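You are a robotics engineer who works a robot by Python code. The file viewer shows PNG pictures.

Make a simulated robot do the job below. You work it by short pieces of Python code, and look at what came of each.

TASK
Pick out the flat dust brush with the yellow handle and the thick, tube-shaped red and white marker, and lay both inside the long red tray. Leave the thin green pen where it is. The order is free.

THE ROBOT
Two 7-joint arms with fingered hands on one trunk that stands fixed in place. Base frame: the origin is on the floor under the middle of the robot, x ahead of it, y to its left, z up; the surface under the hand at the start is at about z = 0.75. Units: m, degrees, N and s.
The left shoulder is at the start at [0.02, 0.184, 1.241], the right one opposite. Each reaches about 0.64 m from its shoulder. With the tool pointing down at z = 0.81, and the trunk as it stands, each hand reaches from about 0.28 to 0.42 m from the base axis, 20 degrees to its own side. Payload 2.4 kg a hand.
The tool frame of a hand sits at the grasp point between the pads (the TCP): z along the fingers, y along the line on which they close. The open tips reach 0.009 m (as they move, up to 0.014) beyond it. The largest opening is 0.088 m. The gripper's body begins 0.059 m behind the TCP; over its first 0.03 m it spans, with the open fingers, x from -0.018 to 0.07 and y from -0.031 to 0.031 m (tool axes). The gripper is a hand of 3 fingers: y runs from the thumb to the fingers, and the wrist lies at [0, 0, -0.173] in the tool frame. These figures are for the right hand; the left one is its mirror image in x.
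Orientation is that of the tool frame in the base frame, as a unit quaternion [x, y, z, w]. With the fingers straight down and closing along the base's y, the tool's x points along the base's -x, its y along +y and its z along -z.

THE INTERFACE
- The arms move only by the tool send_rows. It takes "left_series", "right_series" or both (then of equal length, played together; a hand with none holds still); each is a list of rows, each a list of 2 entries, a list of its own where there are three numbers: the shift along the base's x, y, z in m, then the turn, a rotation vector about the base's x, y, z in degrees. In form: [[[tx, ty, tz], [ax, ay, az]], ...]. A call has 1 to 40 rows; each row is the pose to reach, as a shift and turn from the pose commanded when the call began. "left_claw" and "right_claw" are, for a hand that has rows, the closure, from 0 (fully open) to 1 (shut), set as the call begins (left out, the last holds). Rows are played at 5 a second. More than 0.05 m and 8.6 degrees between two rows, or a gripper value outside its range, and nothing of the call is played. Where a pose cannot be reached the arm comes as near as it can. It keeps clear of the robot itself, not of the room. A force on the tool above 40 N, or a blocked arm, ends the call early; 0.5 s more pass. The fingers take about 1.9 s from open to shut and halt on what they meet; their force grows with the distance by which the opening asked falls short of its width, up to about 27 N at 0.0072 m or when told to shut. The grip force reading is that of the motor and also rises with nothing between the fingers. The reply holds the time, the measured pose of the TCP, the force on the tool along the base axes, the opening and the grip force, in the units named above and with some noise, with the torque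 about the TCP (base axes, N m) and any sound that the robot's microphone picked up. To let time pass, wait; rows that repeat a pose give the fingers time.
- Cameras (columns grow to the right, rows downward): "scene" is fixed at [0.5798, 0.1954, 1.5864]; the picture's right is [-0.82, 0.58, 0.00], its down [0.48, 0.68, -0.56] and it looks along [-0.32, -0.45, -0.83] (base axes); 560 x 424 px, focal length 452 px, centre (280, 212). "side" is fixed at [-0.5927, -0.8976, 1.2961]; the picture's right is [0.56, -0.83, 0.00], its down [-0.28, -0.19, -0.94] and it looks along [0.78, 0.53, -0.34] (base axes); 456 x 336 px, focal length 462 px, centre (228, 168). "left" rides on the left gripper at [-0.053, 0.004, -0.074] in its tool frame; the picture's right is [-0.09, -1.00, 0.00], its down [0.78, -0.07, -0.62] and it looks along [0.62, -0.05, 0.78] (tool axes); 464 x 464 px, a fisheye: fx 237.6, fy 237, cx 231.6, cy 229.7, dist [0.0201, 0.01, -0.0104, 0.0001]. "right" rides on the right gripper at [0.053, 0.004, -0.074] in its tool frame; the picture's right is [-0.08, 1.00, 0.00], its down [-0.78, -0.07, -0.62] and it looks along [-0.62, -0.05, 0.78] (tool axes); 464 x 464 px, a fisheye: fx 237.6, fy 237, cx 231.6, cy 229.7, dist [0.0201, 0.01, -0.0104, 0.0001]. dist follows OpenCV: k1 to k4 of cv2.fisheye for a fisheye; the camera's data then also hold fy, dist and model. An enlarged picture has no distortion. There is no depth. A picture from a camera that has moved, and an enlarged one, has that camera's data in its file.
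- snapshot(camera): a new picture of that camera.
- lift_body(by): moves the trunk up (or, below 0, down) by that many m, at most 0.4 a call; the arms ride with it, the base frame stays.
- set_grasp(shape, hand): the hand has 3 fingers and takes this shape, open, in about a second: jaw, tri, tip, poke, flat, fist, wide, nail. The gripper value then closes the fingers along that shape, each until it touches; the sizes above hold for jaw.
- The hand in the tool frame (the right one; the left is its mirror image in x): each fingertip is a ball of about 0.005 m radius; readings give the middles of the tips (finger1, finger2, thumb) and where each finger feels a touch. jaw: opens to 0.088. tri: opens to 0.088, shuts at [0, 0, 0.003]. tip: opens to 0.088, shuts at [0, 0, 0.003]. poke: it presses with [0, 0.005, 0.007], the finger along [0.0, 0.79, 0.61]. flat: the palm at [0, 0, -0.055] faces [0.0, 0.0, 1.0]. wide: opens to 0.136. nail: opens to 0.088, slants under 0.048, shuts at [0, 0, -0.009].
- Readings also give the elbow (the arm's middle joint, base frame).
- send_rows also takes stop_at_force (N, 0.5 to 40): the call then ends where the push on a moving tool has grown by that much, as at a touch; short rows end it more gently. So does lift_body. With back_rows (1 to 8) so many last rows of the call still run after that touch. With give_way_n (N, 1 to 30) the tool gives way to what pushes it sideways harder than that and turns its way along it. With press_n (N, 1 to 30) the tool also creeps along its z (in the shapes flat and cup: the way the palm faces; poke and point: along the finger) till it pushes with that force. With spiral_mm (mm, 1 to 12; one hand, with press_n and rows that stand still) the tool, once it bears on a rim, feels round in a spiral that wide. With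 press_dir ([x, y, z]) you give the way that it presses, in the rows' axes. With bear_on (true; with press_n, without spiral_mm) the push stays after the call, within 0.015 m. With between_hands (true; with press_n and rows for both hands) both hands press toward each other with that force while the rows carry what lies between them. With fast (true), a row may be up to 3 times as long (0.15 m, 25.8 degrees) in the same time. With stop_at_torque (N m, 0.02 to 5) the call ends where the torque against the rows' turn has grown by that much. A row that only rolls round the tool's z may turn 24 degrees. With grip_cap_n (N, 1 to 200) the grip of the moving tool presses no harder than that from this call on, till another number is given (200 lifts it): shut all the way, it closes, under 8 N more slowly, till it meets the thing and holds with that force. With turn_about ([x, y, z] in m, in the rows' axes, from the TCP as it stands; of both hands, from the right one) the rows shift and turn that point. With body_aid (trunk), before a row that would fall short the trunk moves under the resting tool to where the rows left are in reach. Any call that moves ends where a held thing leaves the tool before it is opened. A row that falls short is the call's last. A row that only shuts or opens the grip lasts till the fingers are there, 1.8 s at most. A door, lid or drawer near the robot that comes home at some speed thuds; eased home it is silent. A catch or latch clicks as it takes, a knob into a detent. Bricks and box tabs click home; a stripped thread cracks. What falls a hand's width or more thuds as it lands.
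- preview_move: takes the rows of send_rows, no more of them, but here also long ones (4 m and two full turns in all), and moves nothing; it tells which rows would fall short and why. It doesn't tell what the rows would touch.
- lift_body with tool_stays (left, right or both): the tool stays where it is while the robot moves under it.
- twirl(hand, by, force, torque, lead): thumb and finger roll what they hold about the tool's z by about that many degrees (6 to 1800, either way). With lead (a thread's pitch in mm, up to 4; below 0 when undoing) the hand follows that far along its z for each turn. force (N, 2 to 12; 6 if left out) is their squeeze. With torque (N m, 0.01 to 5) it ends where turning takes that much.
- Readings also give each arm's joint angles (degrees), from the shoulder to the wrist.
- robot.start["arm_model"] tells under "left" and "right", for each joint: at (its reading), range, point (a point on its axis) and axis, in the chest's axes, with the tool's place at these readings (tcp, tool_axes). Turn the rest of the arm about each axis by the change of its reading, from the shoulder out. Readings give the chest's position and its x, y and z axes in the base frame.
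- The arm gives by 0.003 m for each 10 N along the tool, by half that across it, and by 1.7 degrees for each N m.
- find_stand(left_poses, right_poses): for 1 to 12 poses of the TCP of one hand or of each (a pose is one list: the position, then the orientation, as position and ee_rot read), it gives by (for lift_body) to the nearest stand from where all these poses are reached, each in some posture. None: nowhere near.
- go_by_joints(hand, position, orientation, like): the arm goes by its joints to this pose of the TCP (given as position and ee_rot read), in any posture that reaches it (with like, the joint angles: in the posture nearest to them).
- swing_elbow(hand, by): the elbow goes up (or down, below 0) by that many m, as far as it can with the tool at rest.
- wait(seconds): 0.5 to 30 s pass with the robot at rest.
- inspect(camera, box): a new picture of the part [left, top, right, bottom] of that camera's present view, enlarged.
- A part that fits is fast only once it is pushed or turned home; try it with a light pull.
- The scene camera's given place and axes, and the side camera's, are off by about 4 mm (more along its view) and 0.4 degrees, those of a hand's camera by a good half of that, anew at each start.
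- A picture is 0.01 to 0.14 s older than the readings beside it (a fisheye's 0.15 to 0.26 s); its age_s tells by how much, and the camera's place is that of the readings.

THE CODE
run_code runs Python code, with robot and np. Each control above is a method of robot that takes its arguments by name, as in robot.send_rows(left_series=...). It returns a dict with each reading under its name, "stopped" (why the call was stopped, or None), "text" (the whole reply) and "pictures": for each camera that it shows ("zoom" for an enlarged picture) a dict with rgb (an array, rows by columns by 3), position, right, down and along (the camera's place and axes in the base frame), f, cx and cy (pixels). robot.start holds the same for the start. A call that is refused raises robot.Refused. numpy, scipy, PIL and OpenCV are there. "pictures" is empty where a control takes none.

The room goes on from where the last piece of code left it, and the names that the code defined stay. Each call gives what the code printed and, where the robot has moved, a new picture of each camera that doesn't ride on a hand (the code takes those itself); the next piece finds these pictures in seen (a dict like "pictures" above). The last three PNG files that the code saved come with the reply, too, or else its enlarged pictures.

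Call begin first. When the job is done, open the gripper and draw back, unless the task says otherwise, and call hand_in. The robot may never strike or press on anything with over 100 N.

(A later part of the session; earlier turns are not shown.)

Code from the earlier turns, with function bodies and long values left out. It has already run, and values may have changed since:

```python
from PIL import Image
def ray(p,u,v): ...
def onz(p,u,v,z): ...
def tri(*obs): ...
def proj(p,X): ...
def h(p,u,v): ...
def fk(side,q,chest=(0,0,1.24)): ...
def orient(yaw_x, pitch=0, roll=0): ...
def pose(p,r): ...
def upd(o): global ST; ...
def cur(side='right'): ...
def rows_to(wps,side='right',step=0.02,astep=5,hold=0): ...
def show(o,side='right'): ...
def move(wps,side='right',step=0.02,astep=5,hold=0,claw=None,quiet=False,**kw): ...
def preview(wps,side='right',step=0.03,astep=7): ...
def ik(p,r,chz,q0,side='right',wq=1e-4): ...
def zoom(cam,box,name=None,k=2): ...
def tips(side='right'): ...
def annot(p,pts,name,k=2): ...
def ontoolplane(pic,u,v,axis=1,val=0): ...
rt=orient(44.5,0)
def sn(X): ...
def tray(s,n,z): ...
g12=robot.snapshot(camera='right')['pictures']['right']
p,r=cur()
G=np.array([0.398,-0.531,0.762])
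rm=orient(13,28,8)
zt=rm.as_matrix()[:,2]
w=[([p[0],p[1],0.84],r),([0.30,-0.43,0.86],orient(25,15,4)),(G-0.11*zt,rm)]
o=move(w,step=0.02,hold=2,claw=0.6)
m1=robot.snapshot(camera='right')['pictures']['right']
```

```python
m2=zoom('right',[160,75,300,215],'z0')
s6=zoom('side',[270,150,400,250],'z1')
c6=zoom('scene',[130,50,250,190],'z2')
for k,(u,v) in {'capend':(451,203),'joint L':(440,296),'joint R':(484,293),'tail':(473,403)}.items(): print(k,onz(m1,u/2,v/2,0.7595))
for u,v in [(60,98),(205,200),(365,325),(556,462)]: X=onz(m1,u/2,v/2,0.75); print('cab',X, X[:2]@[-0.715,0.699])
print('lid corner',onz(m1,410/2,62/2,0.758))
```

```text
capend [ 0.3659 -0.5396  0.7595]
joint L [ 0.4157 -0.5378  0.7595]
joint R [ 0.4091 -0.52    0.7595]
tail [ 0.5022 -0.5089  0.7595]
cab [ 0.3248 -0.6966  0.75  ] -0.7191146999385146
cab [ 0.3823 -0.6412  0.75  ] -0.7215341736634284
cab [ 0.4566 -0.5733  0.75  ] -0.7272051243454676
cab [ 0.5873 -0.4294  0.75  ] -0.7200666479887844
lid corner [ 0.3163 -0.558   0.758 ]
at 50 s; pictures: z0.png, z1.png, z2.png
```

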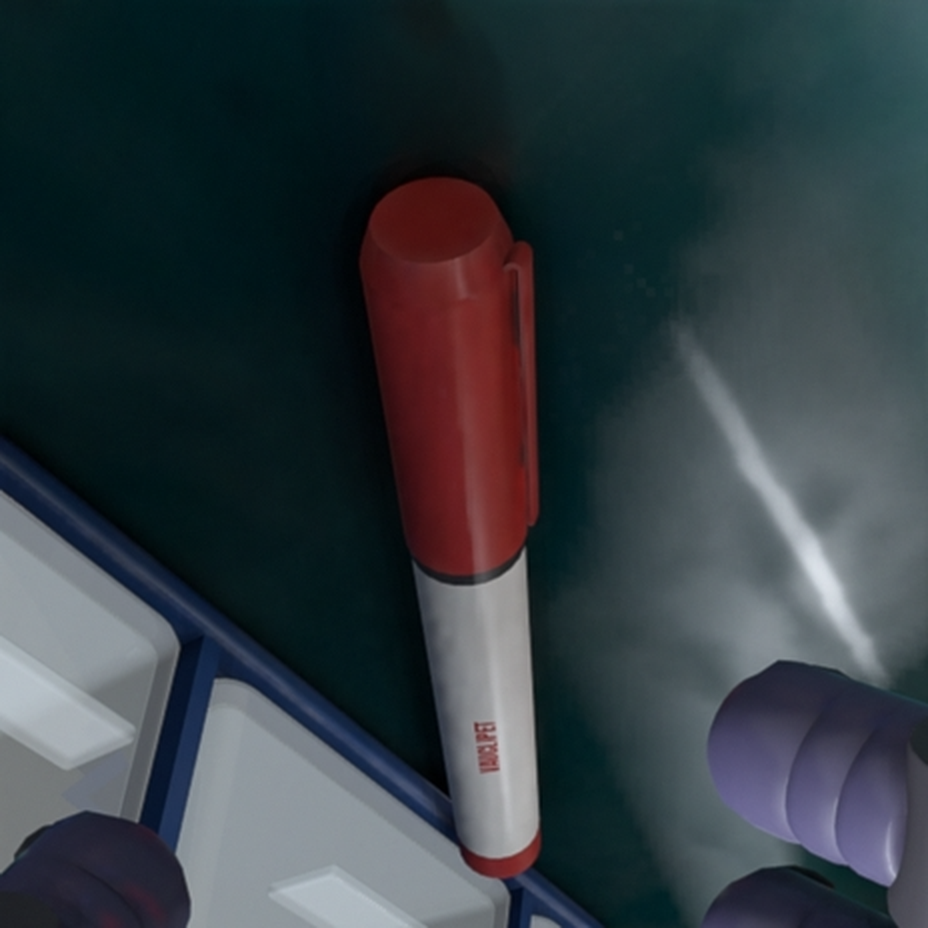

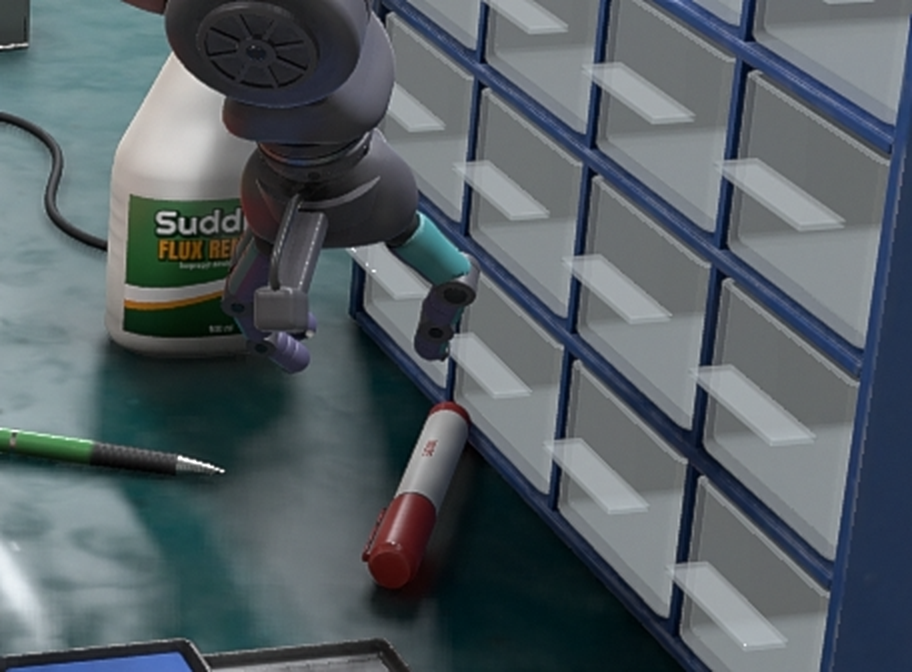

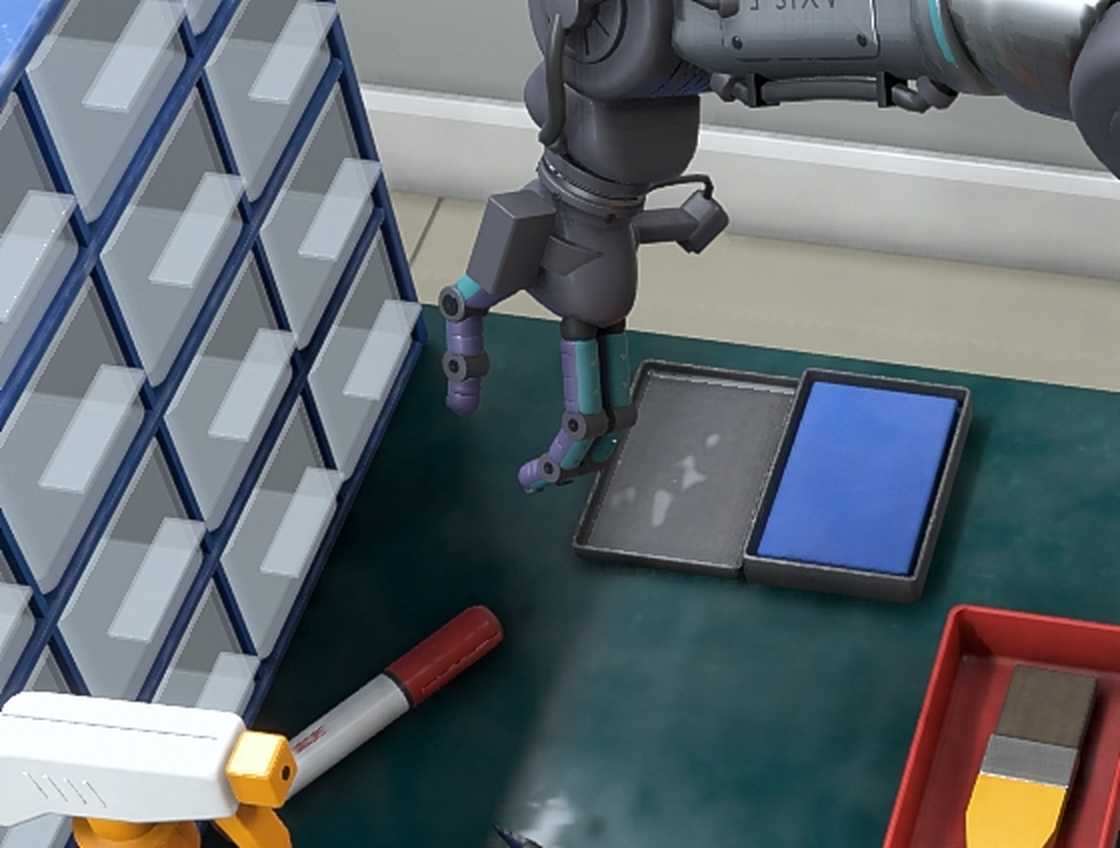

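```python
M=np.array([np.cos(np.radians(12.8)),np.sin(np.radians(12.8)),0]); MC=np.array([-M[1],M[0],0])
G=np.array([0.400,-0.5318,0.763])
rm=orient(12.8,27,8); zt=rm.as_matrix()[:,2]
w=[(G-0.03*zt,rm)]
preview(w+[(G,rm)])
o=move(w,step=0.012,hold=2,claw=0.6,stop_at_force=4)
m3=robot.snapshot(camera='right')['pictures']['right']
annot(m3,[np.r_[G[:2],0.7595]+M*k for k in (-0.034,0,0.03,0.06,0.1)],'z0')
s6=zoom('side',[285,180,375,247],'z1')
c6=zoom('scene',[125,105,225,195],'z2')
```

```text
every row is in reach
right fingertips at the last pose, as now bent (base frame): [[0.389, -0.513, 0.754], [0.403, -0.51, 0.761], [0.406, -0.556, 0.764]]
t 54.0 stopped None
   position [0.3847, -0.5321, 0.7889]
   ee_rot [-0.126, 0.962, -0.041, 0.241]
   contact_force [0.4, 0.2, -0.4]
   ft_torque [0.0, 0.01, 0.03]
   finger_gap 0.0346
   grasp_force 0.0
   fingertips [[0.0078, 0.0227, 0.0032], [-0.0065, 0.0217, 0.0028], [-0.0006, -0.0241, 0.0025]]
   joint angles [114.7, 39.7, -39.9, 43.6, -127.3, 55.9, 1.7]
   elbow [0.1862, -0.3508, 1.0009]
   chest [0.0, 0.0002, 0.9465]
  * left_mean force [-0.33, -0.13, -0.15]
  * right_mean force [0.11, -0.49, -0.24]
  * right joints allow a turn about the tool's z of [170.0, -180.0]
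at 54 s; pictures: scene, side, z0.png, z1.png, z2.png
```

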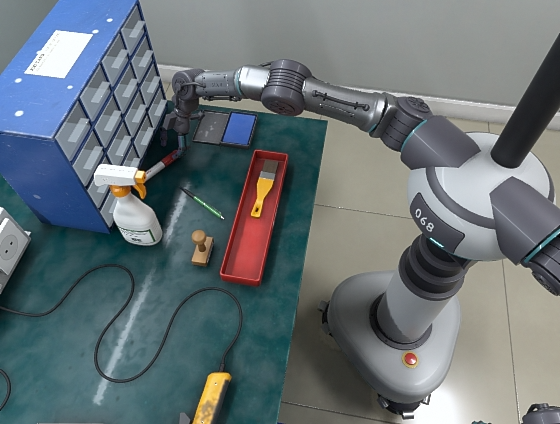

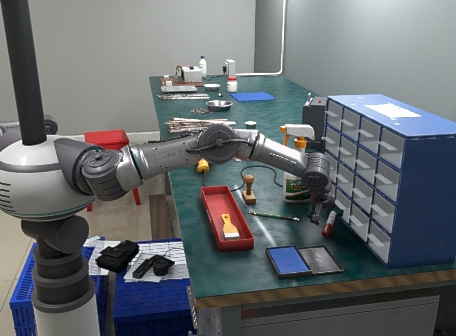

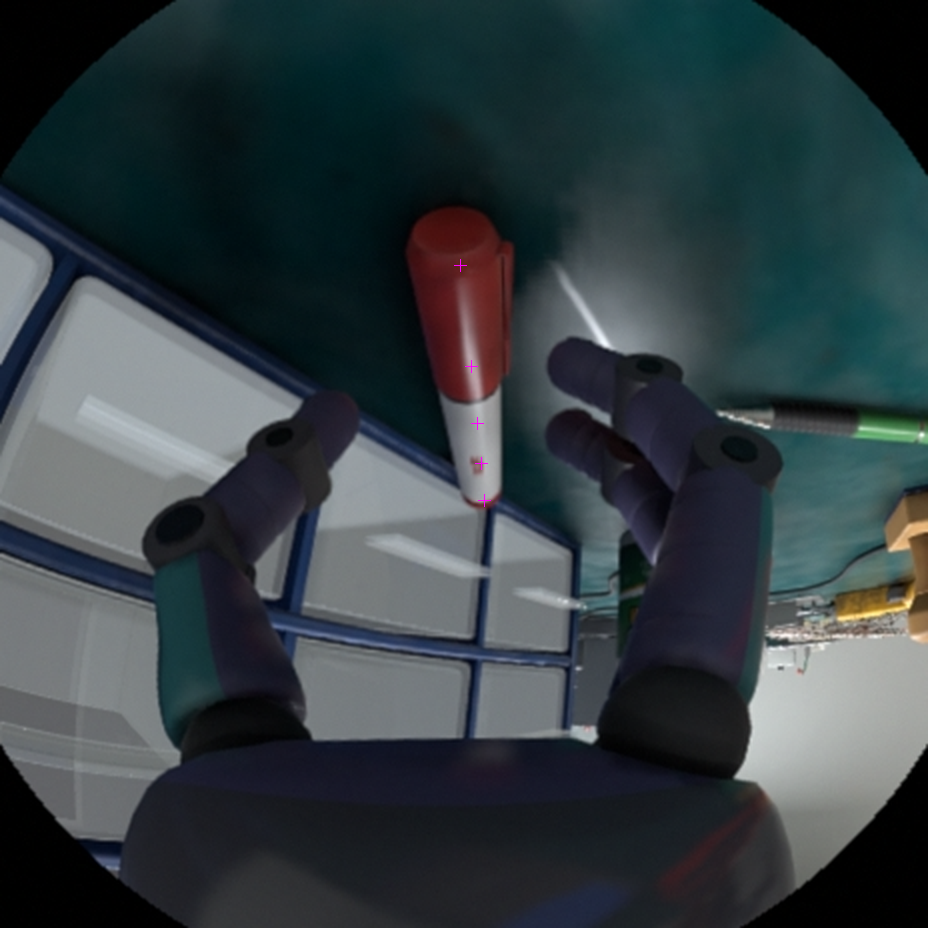

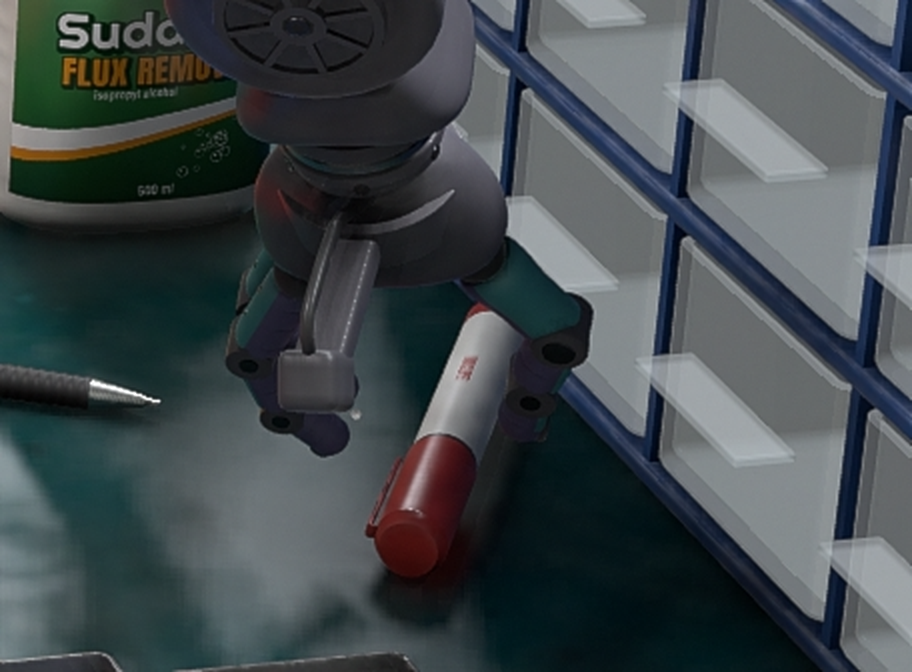

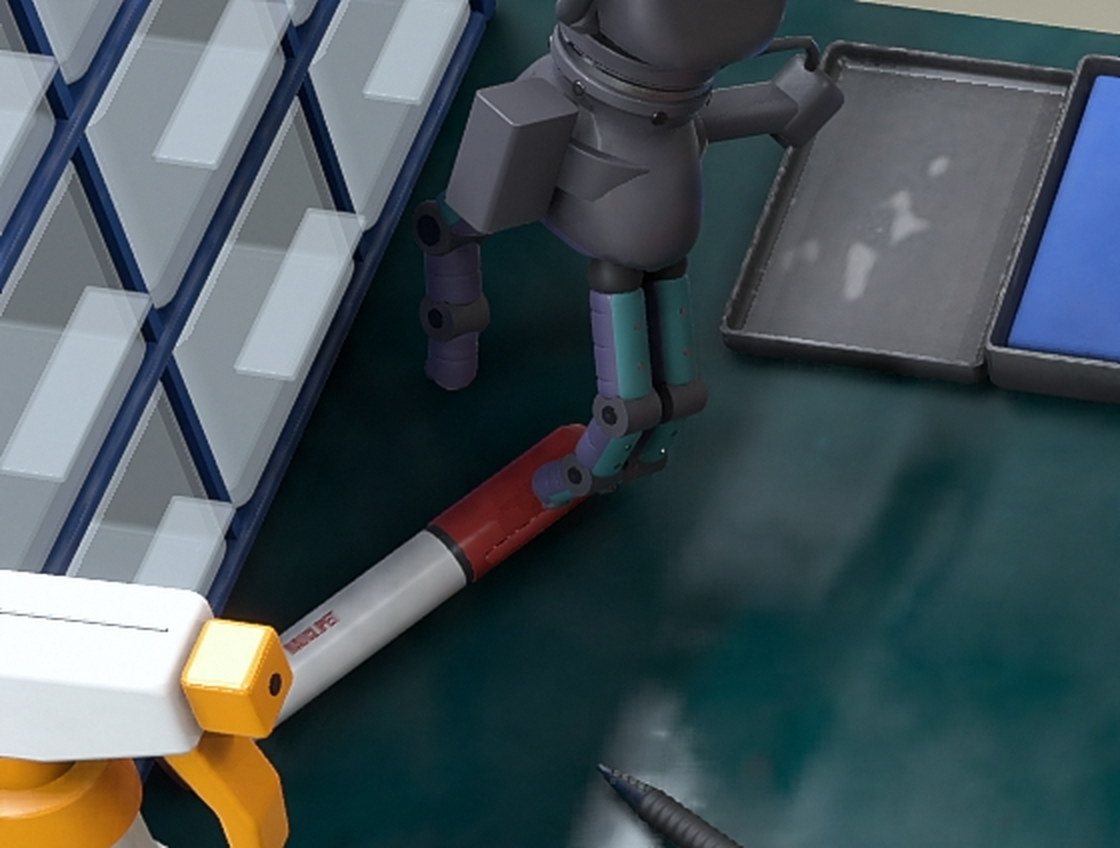

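```python
G=np.array([0.400,-0.5322,0.763])
o=move([(G-0.008*zt,rm),(G+[0,0,-0.002],rm)],step=0.003,hold=1,stop_at_force=2)
print(tips())
m4=robot.snapshot(camera='right')['pictures']['right']
annot(m4,[],'z0')
s6=zoom('side',[285,185,375,252],'z1')
c6=zoom('scene',[125,110,225,200],'z2')
```

```text
t 57.0 stopped stopped in row 12 (right hand): the force on the tool changed by as much as was asked; the commanded pose now lies on the row's line, as far along as the tool got
   position [0.3995, -0.5317, 0.7658]
   ee_rot [-0.125, 0.963, -0.038, 0.236]
   contact_force [0.6, 0.3, 1.6]
   ft_torque [0.03, 0.0, 0.01]
   finger_gap 0.0345
   grasp_force 0.1
   fingertips [[0.0078, 0.0227, 0.0032], [-0.0065, 0.0217, 0.0028], [-0.0006, -0.0241, 0.0025]]
   joint angles [103.2, 41.6, -36.0, 31.0, -125.2, 58.3, 7.1]
   elbow [0.1875, -0.3537, 0.9684]
   chest [0.0, 0.0003, 0.9465]
  * right_touch [[0.0118, 0.0234, 0.0095], None, None]
  * right joints allow a turn about the tool's z of [170.0, -180.0]
  * stopped in row 12 (right hand) the force on the tool changed by as much as was asked; the commanded pose now lies on the row's line, as far along as the tool got
[[ 0.3892 -0.5118  0.7565]
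 [ 0.4015 -0.5091  0.7633]
 [ 0.4065 -0.5549  0.767 ]]
at 57 s; pictures: scene, side, z0.png, z1.png, z2.png
```

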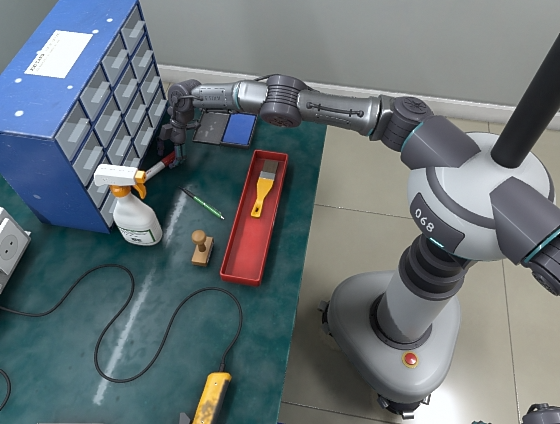

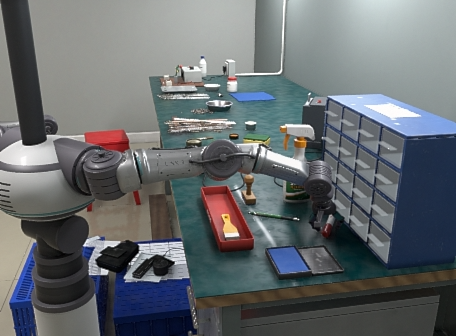

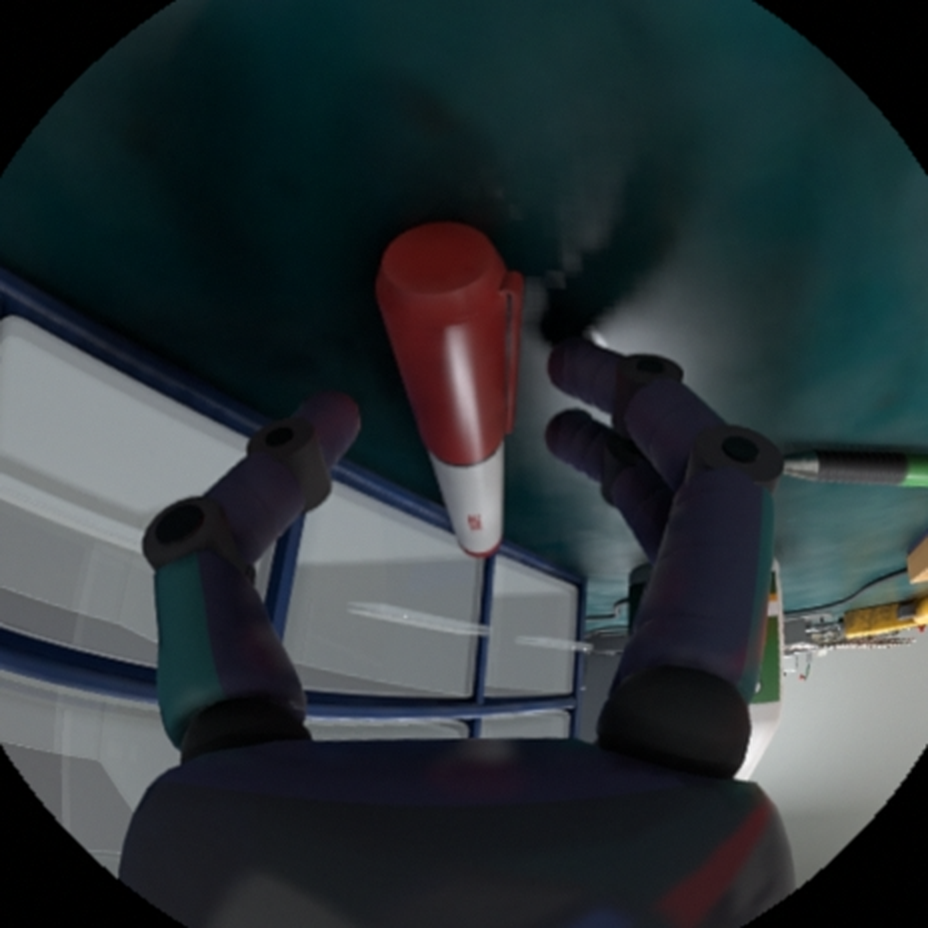

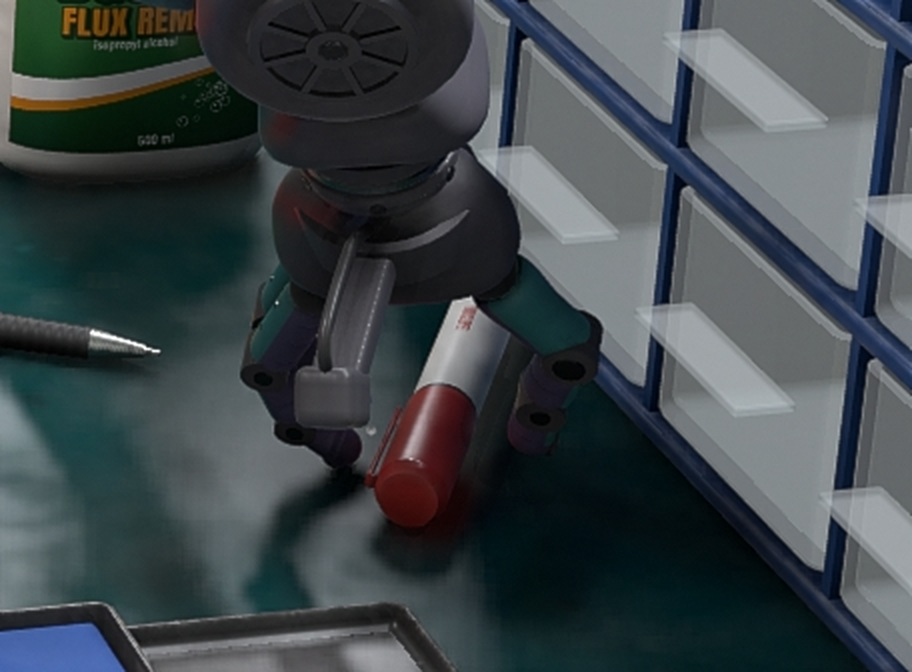

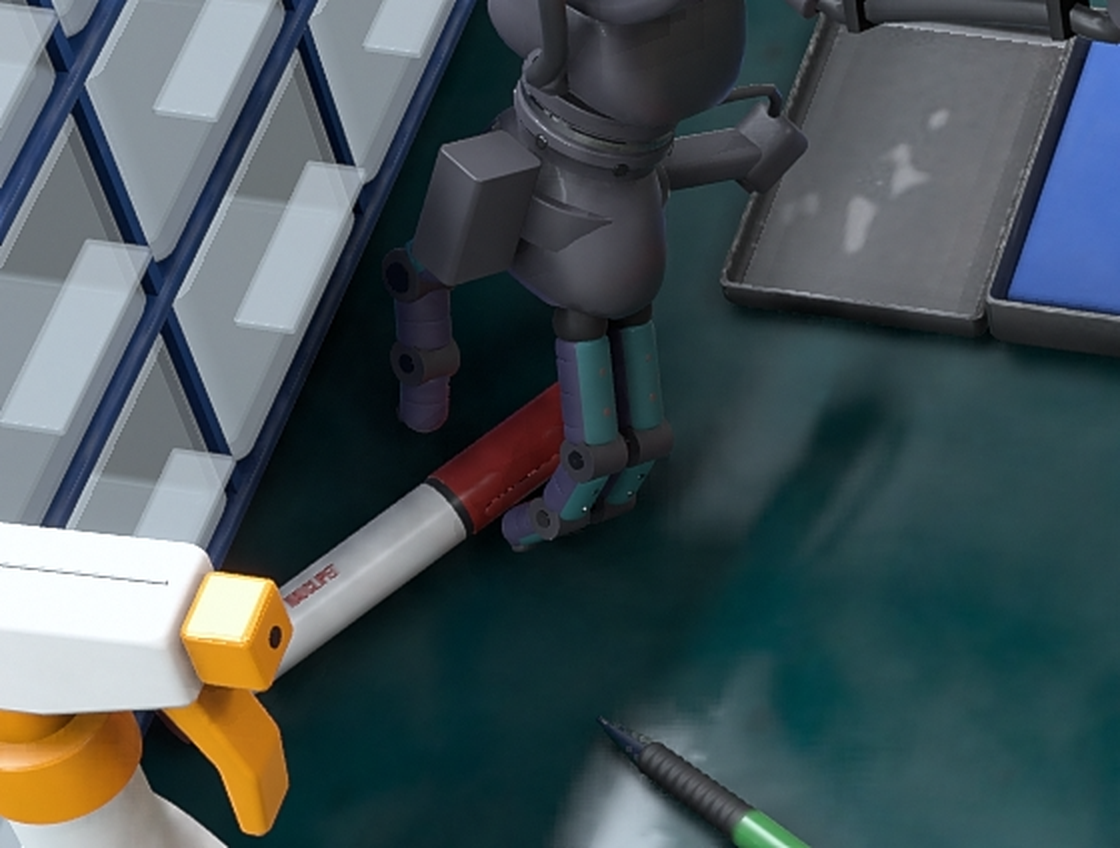

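```python
o=upd(robot.send_rows(right_series=[[[0,0,0],[0,0,0]]]*3,right_claw=0.70)); print(o['right_finger_gap'],o.get('right_touch'),o['right_mean force'],tips())
p,r=cur()
rm2=orient(12.8,25,6.5)
o=move([(np.r_[G[:2],0.7635],rm2)],step=0.001,astep=1,hold=1,stop_at_force=3); print(tips())
o=upd(robot.send_rows(right_series=[[[0,0,0],[0,0,0]]]*6,right_claw=1.0,grip_cap_n=12)); show(o); print(tips())
m5=robot.snapshot(camera='right')['pictures']['right']
annot(m5,[],'z0')
s6=zoom('side',[285,185,375,252],'z1')
```

```text
0.0274 None [-0.03, 0.25, 0.71] [[ 0.3897 -0.5179  0.7573]
 [ 0.4034 -0.5137  0.7634]
 [ 0.4051 -0.5518  0.7651]]
t 59.9 stopped stopped in row 4 (right hand): the force on the tool changed by as much as was asked; the commanded pose now lies on the row's line, as far along as the tool got
   position [0.3994, -0.5308, 0.7641]
   ee_rot [-0.121, 0.967, -0.034, 0.223]
   contact_force [0.9, 0.0, 2.1]
   ft_torque [0.05, 0.03, 0.0]
   finger_gap 0.0263
   grasp_force 0.0
   fingertips [[0.0074, 0.0168, 0.0027], [-0.0075, 0.0191, 0.0035], [-0.0005, -0.0189, 0.0021]]
   joint angles [100.2, 42.2, -36.3, 25.8, -125.7, 61.1, 11.2]
   elbow [0.1886, -0.3569, 0.9557]
   chest [-0.0001, 0.0003, 0.9465]
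  * right_touch [[0.0108, 0.0169, 0.0092], None, None]
  * right joints allow a turn about the tool's z of [160.0, -190.0]
  * stopped in row 4 (right hand) the force on the tool changed by as much as was asked; the commanded pose now lies on the row's line, as far along as the tool got
[[ 0.3905 -0.5164  0.7565]
 [ 0.4033 -0.5105  0.7618]
 [ 0.4049 -0.549   0.7647]]
t 61.7 stopped None
   position [0.3997, -0.5309, 0.764]
   ee_rot [-0.121, 0.966, -0.034, 0.224]
   contact_force [0.9, -0.3, 1.3]
   ft_torque [0.0, -0.02, 0.01]
   finger_gap 0.0143
   grasp_force 12.0
   fingertips [[0.0078, 0.011, 0.0025], [-0.0086, 0.0115, 0.0032], [-0.0006, -0.0116, 0.0016]]
   joint angles [100.2, 42.2, -36.3, 25.8, -125.6, 61.0, 11.1]
   elbow [0.1886, -0.3569, 0.9557]
   chest [-0.0001, 0.0003, 0.9465]
  * left_mean force [-0.12, -0.08, 0.05]
  * right_mean force [-0.21, 0.17, 1.67]
  * right_touch [[0.0085, 0.0084, 0.003], [-0.0072, 0.0089, 0.0042], [-0.0003, -0.0092, 0.0032]]
  * right joints allow a turn about the tool's z of [160.0, -190.0]
[[ 0.3916 -0.5222  0.7571]
 [ 0.4061 -0.5177  0.7634]
 [ 0.4035 -0.542   0.7642]]
at 62 s; pictures: scene, side, z0.png, z1.png
```

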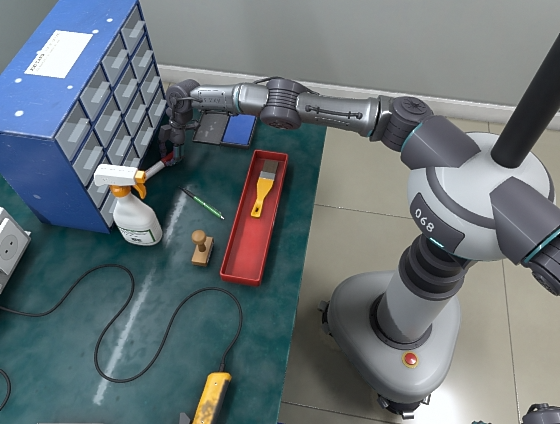

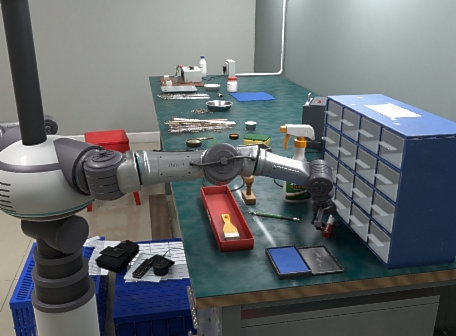

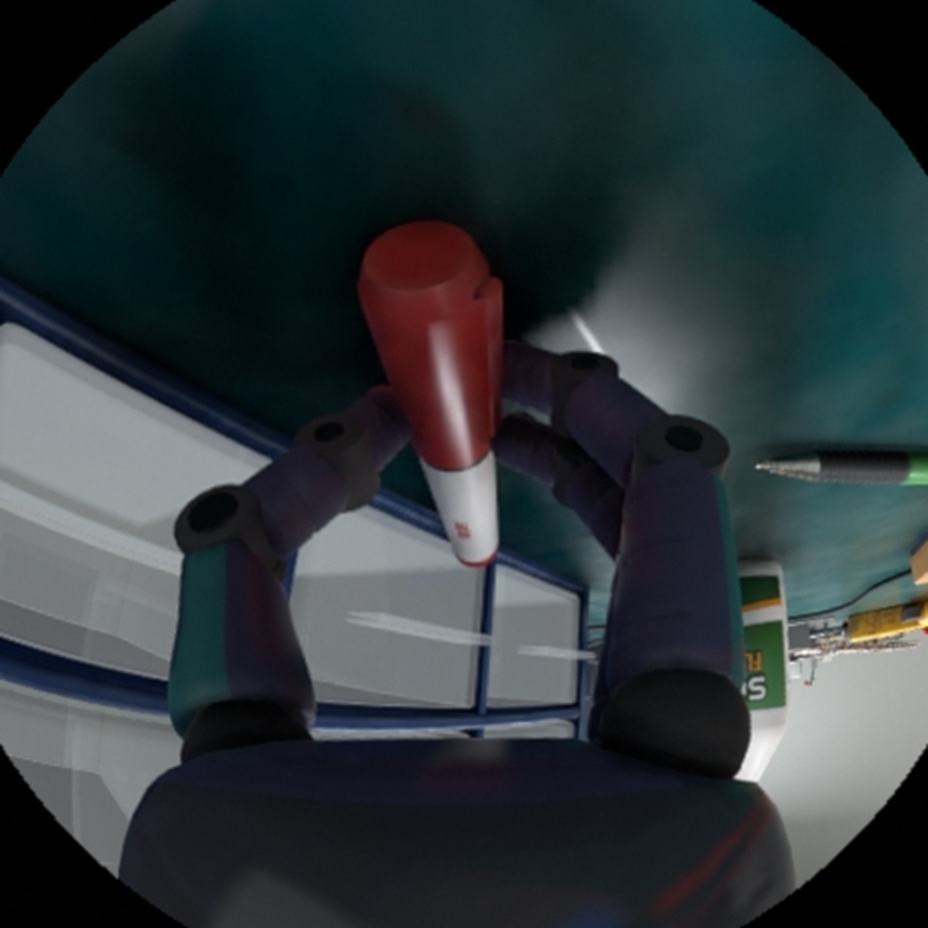

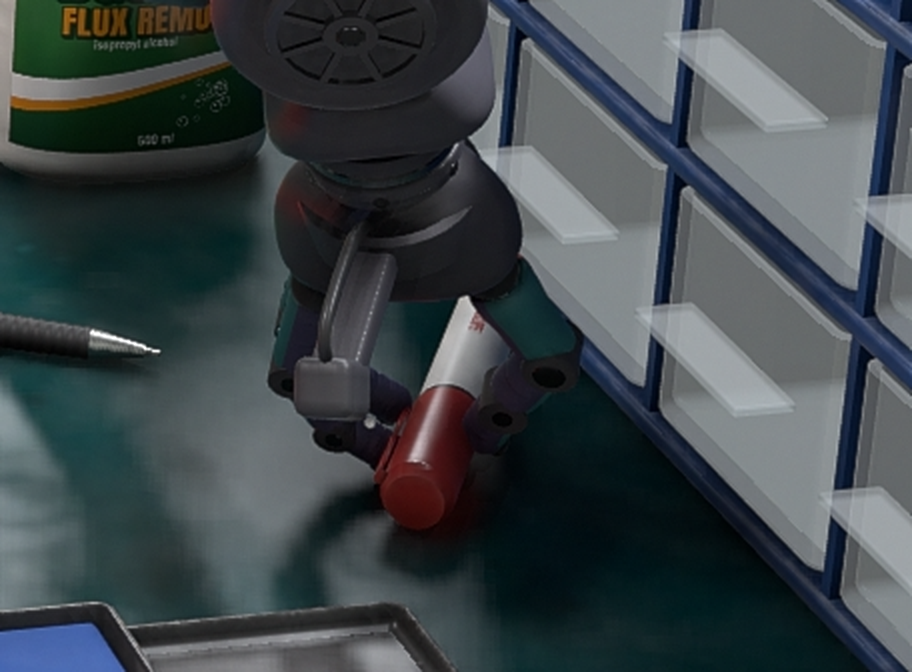

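```python
p,r=cur()
o=move([(p+[-0.004,0.003,0.006],r),(p+[-0.036,0.018,0.010],r)],step=0.004,hold=2,stop_at_force=5)
m6=robot.snapshot(camera='right')['pictures']['right']
annot(m6,[],'z0')
s6=zoom('side',[265,185,355,252],'z1')
```

```text
t 64.5 stopped None
   position [0.3637, -0.5134, 0.7747]
   ee_rot [-0.121, 0.966, -0.034, 0.224]
   contact_force [-0.6, -0.4, -0.4]
   ft_torque [-0.02, 0.01, -0.01]
   finger_gap 0.0143
   grasp_force 11.9
   fingertips [[0.0078, 0.011, 0.0025], [-0.0082, 0.0112, 0.0025], [-0.0006, -0.0116, 0.0016]]
   joint angles [121.7, 35.7, -41.8, 61.4, -125.4, 49.0, -6.2]
   elbow [0.186, -0.3352, 1.0261]
   chest [0.0, 0.0002, 0.9465]
  * left_mean force [0.44, -0.38, 0.19]
  * right_mean force [0.11, -0.62, 0.0]
  * right_touch [[0.0084, 0.0084, 0.0033], [-0.0066, 0.0084, 0.0039], [0.0012, -0.0089, 0.0031]]
  * right joints allow a turn about the tool's z of [180.0, -180.0]
at 65 s; pictures: scene, side, z0.png, z1.png
```

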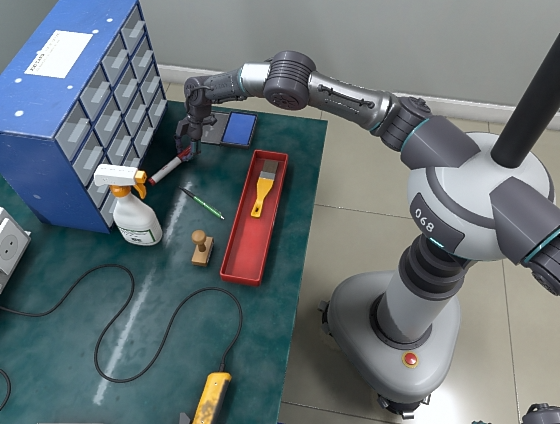

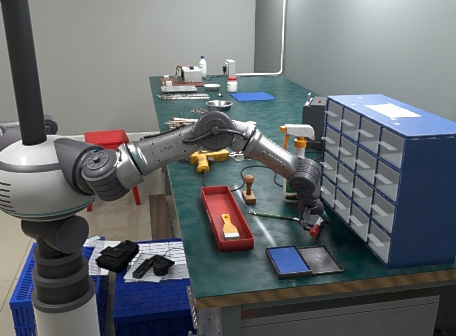

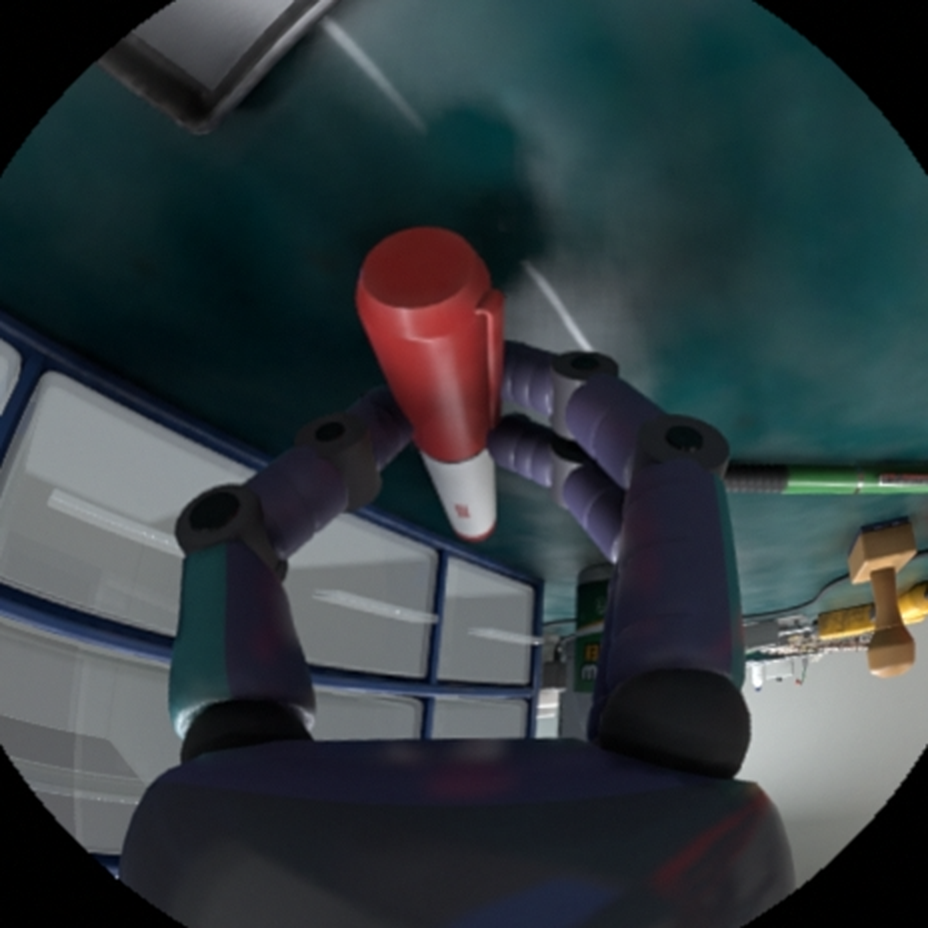

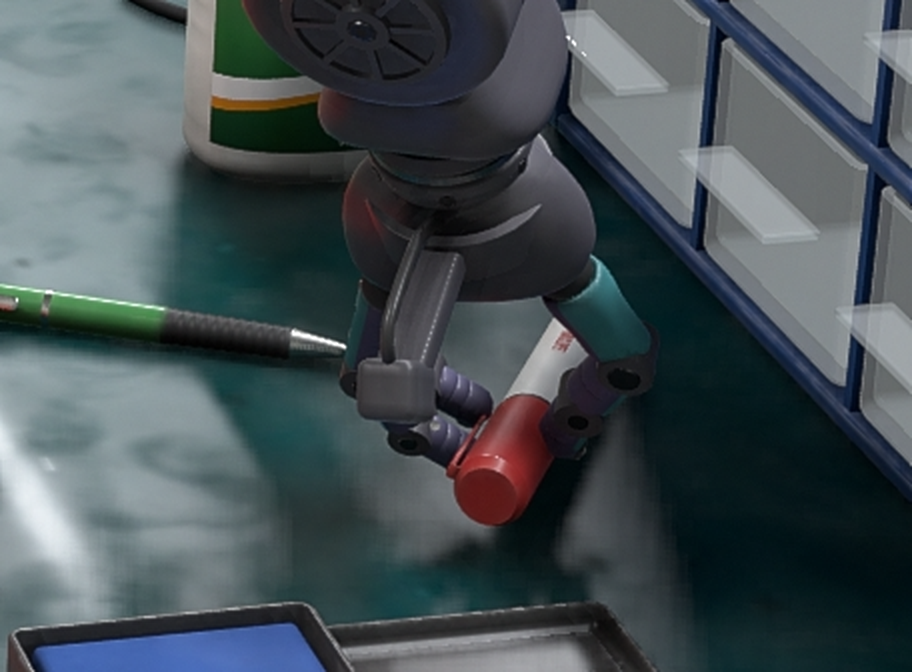

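```python
p,r=cur()
o=move([(p+[-0.008,0.004,0.012],r)],step=0.004,hold=3)
m7=robot.snapshot(camera='right')['pictures']['right']
o=upd(robot.wait(seconds=1.5))
m8=robot.snapshot(camera='right')['pictures']['right']
Image.fromarray(np.hstack([x['rgb'][90:310,140:320] for x in (m5,m6,m7,m8)])).resize((1440,440),Image.LANCZOS).save('z0.png')
s6=zoom('side',[265,185,355,252],'z1')
c6=zoom('scene',[135,110,235,200],'z2')
```

```text
t 66.0 stopped None
   position [0.3562, -0.51, 0.7864]
   ee_rot [-0.121, 0.966, -0.034, 0.224]
   contact_force [-0.1, 0.4, 0.4]
   ft_torque [0.0, 0.01, -0.02]
   finger_gap 0.014
   grasp_force 12.1
   fingertips [[0.0078, 0.011, 0.0025], [-0.0075, 0.0103, 0.0026], [-0.0006, -0.0116, 0.0016]]
   joint angles [126.0, 34.1, -44.2, 66.2, -125.6, 48.7, -7.7]
   elbow [0.1823, -0.3321, 1.0402]
   chest [0.0, 0.0002, 0.9465]
  * left_mean force [-0.19, -0.03, 0.05]
  * right_mean force [0.09, -0.12, -0.41]
  * right_touch [[0.0072, 0.0082, 0.0027], [-0.0064, 0.0094, 0.0066], [0.0017, -0.0094, 0.0037]]
  * right joints allow a turn about the tool's z of [180.0, -180.0]
at 68 s; pictures: scene, side, z0.png, z1.png, z2.png
```

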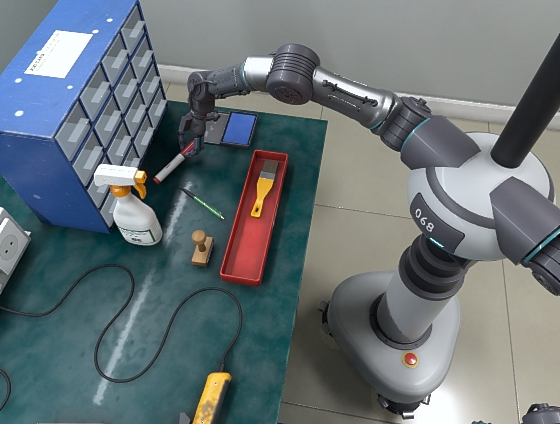

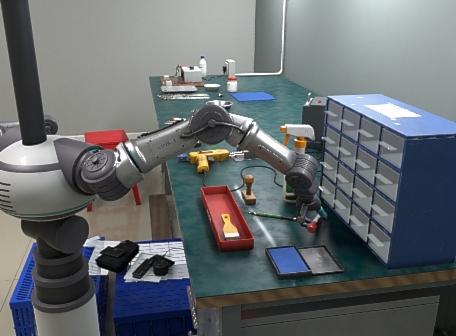

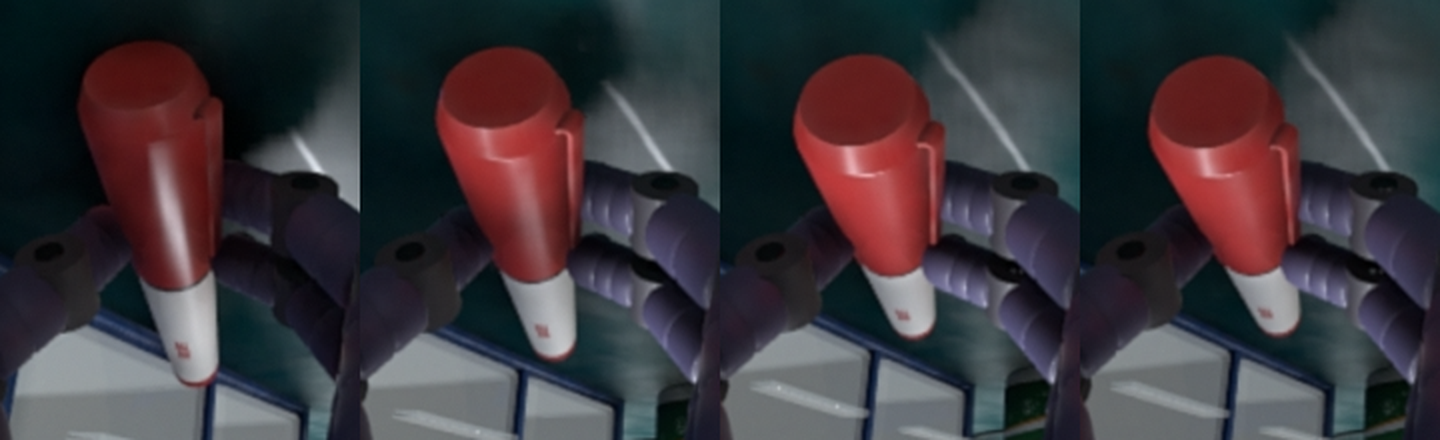

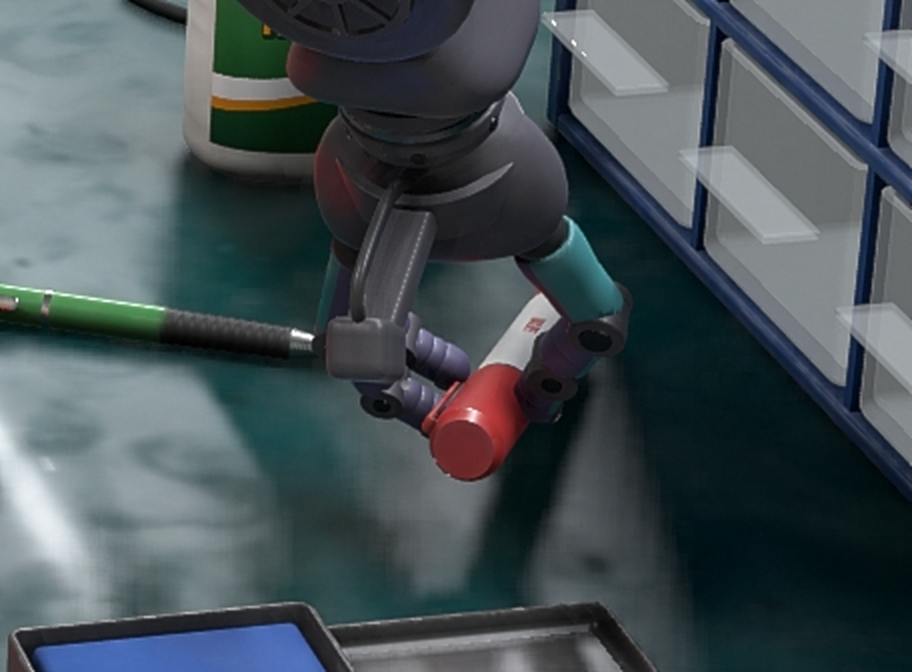

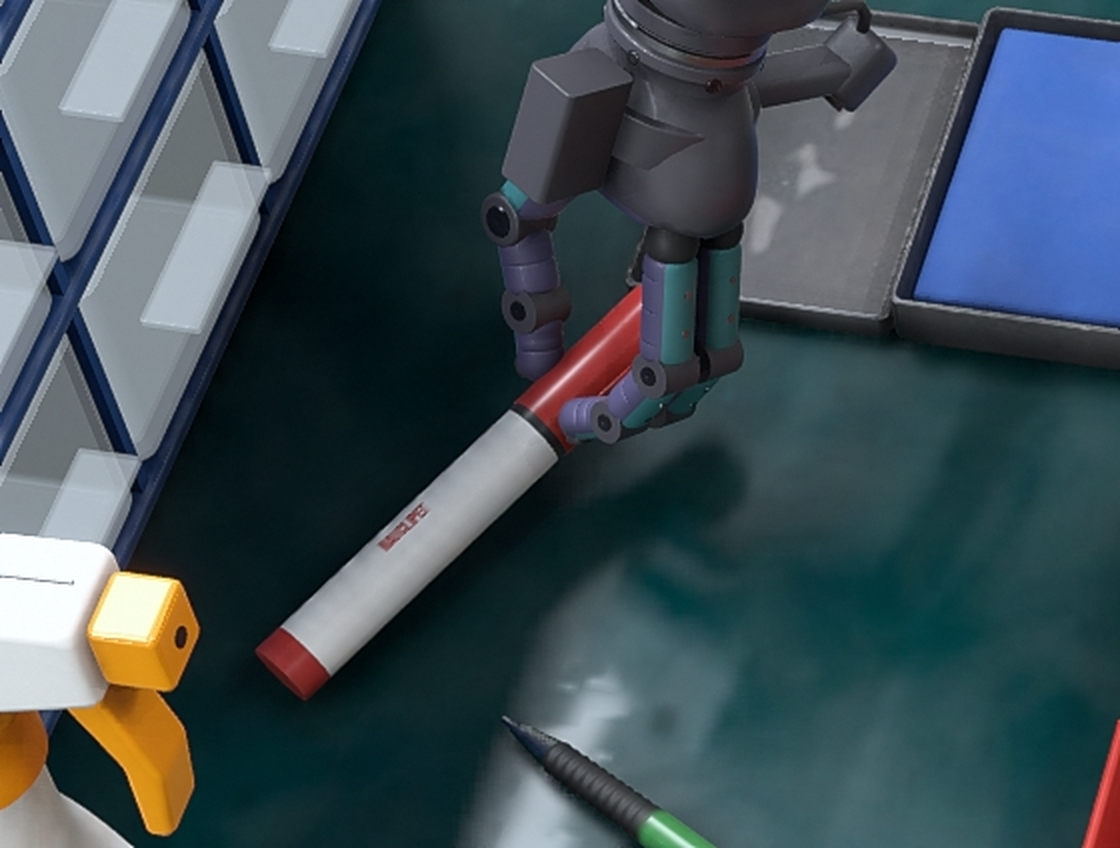

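```python
p,r=cur()
w1=[([0.352,-0.506,0.771],orient(11,22,5)),([0.340,-0.494,0.768],orient(3,16,3))]
w2=[([0.310,-0.464,0.766],orient(-20,10,0))]
preview(w1+w2)
o=move(w1,step=0.004,astep=1.5,hold=1,stop_at_force=4)
m9=robot.snapshot(camera='right')['pictures']['right']
annot(m9,[],'z0')
c6=zoom('scene',[135,110,235,200],'z2')
```

```text
every row is in reach
right fingertips at the last pose, as now bent (base frame): [[0.306, -0.451, 0.762], [0.321, -0.457, 0.765], [0.306, -0.475, 0.763]]
t 70.6 stopped None
   position [0.3393, -0.4932, 0.7692]
   ee_rot [-0.03, 0.989, -0.021, 0.141]
   contact_force [0.3, -1.1, 0.8]
   ft_torque [0.0, -0.12, -0.01]
   finger_gap 0.0136
   grasp_force 8.7
   fingertips [[0.0078, 0.011, 0.0025], [-0.0082, 0.0109, 0.0021], [0.0, -0.013, 0.0028]]
   joint angles [120.9, 27.0, -48.3, 69.9, -126.0, 50.7, 7.1]
   elbow [0.2036, -0.31, 1.0357]
   chest [-0.0001, 0.0003, 0.9465]
  * right_touch [[0.0069, 0.0091, 0.0014], [-0.0069, 0.008, 0.0039], [0.0002, -0.009, 0.0045]]
  * right joints allow a turn about the tool's z of [170.0, -200.0]
at 71 s; pictures: scene, side, z0.png, z2.png
```

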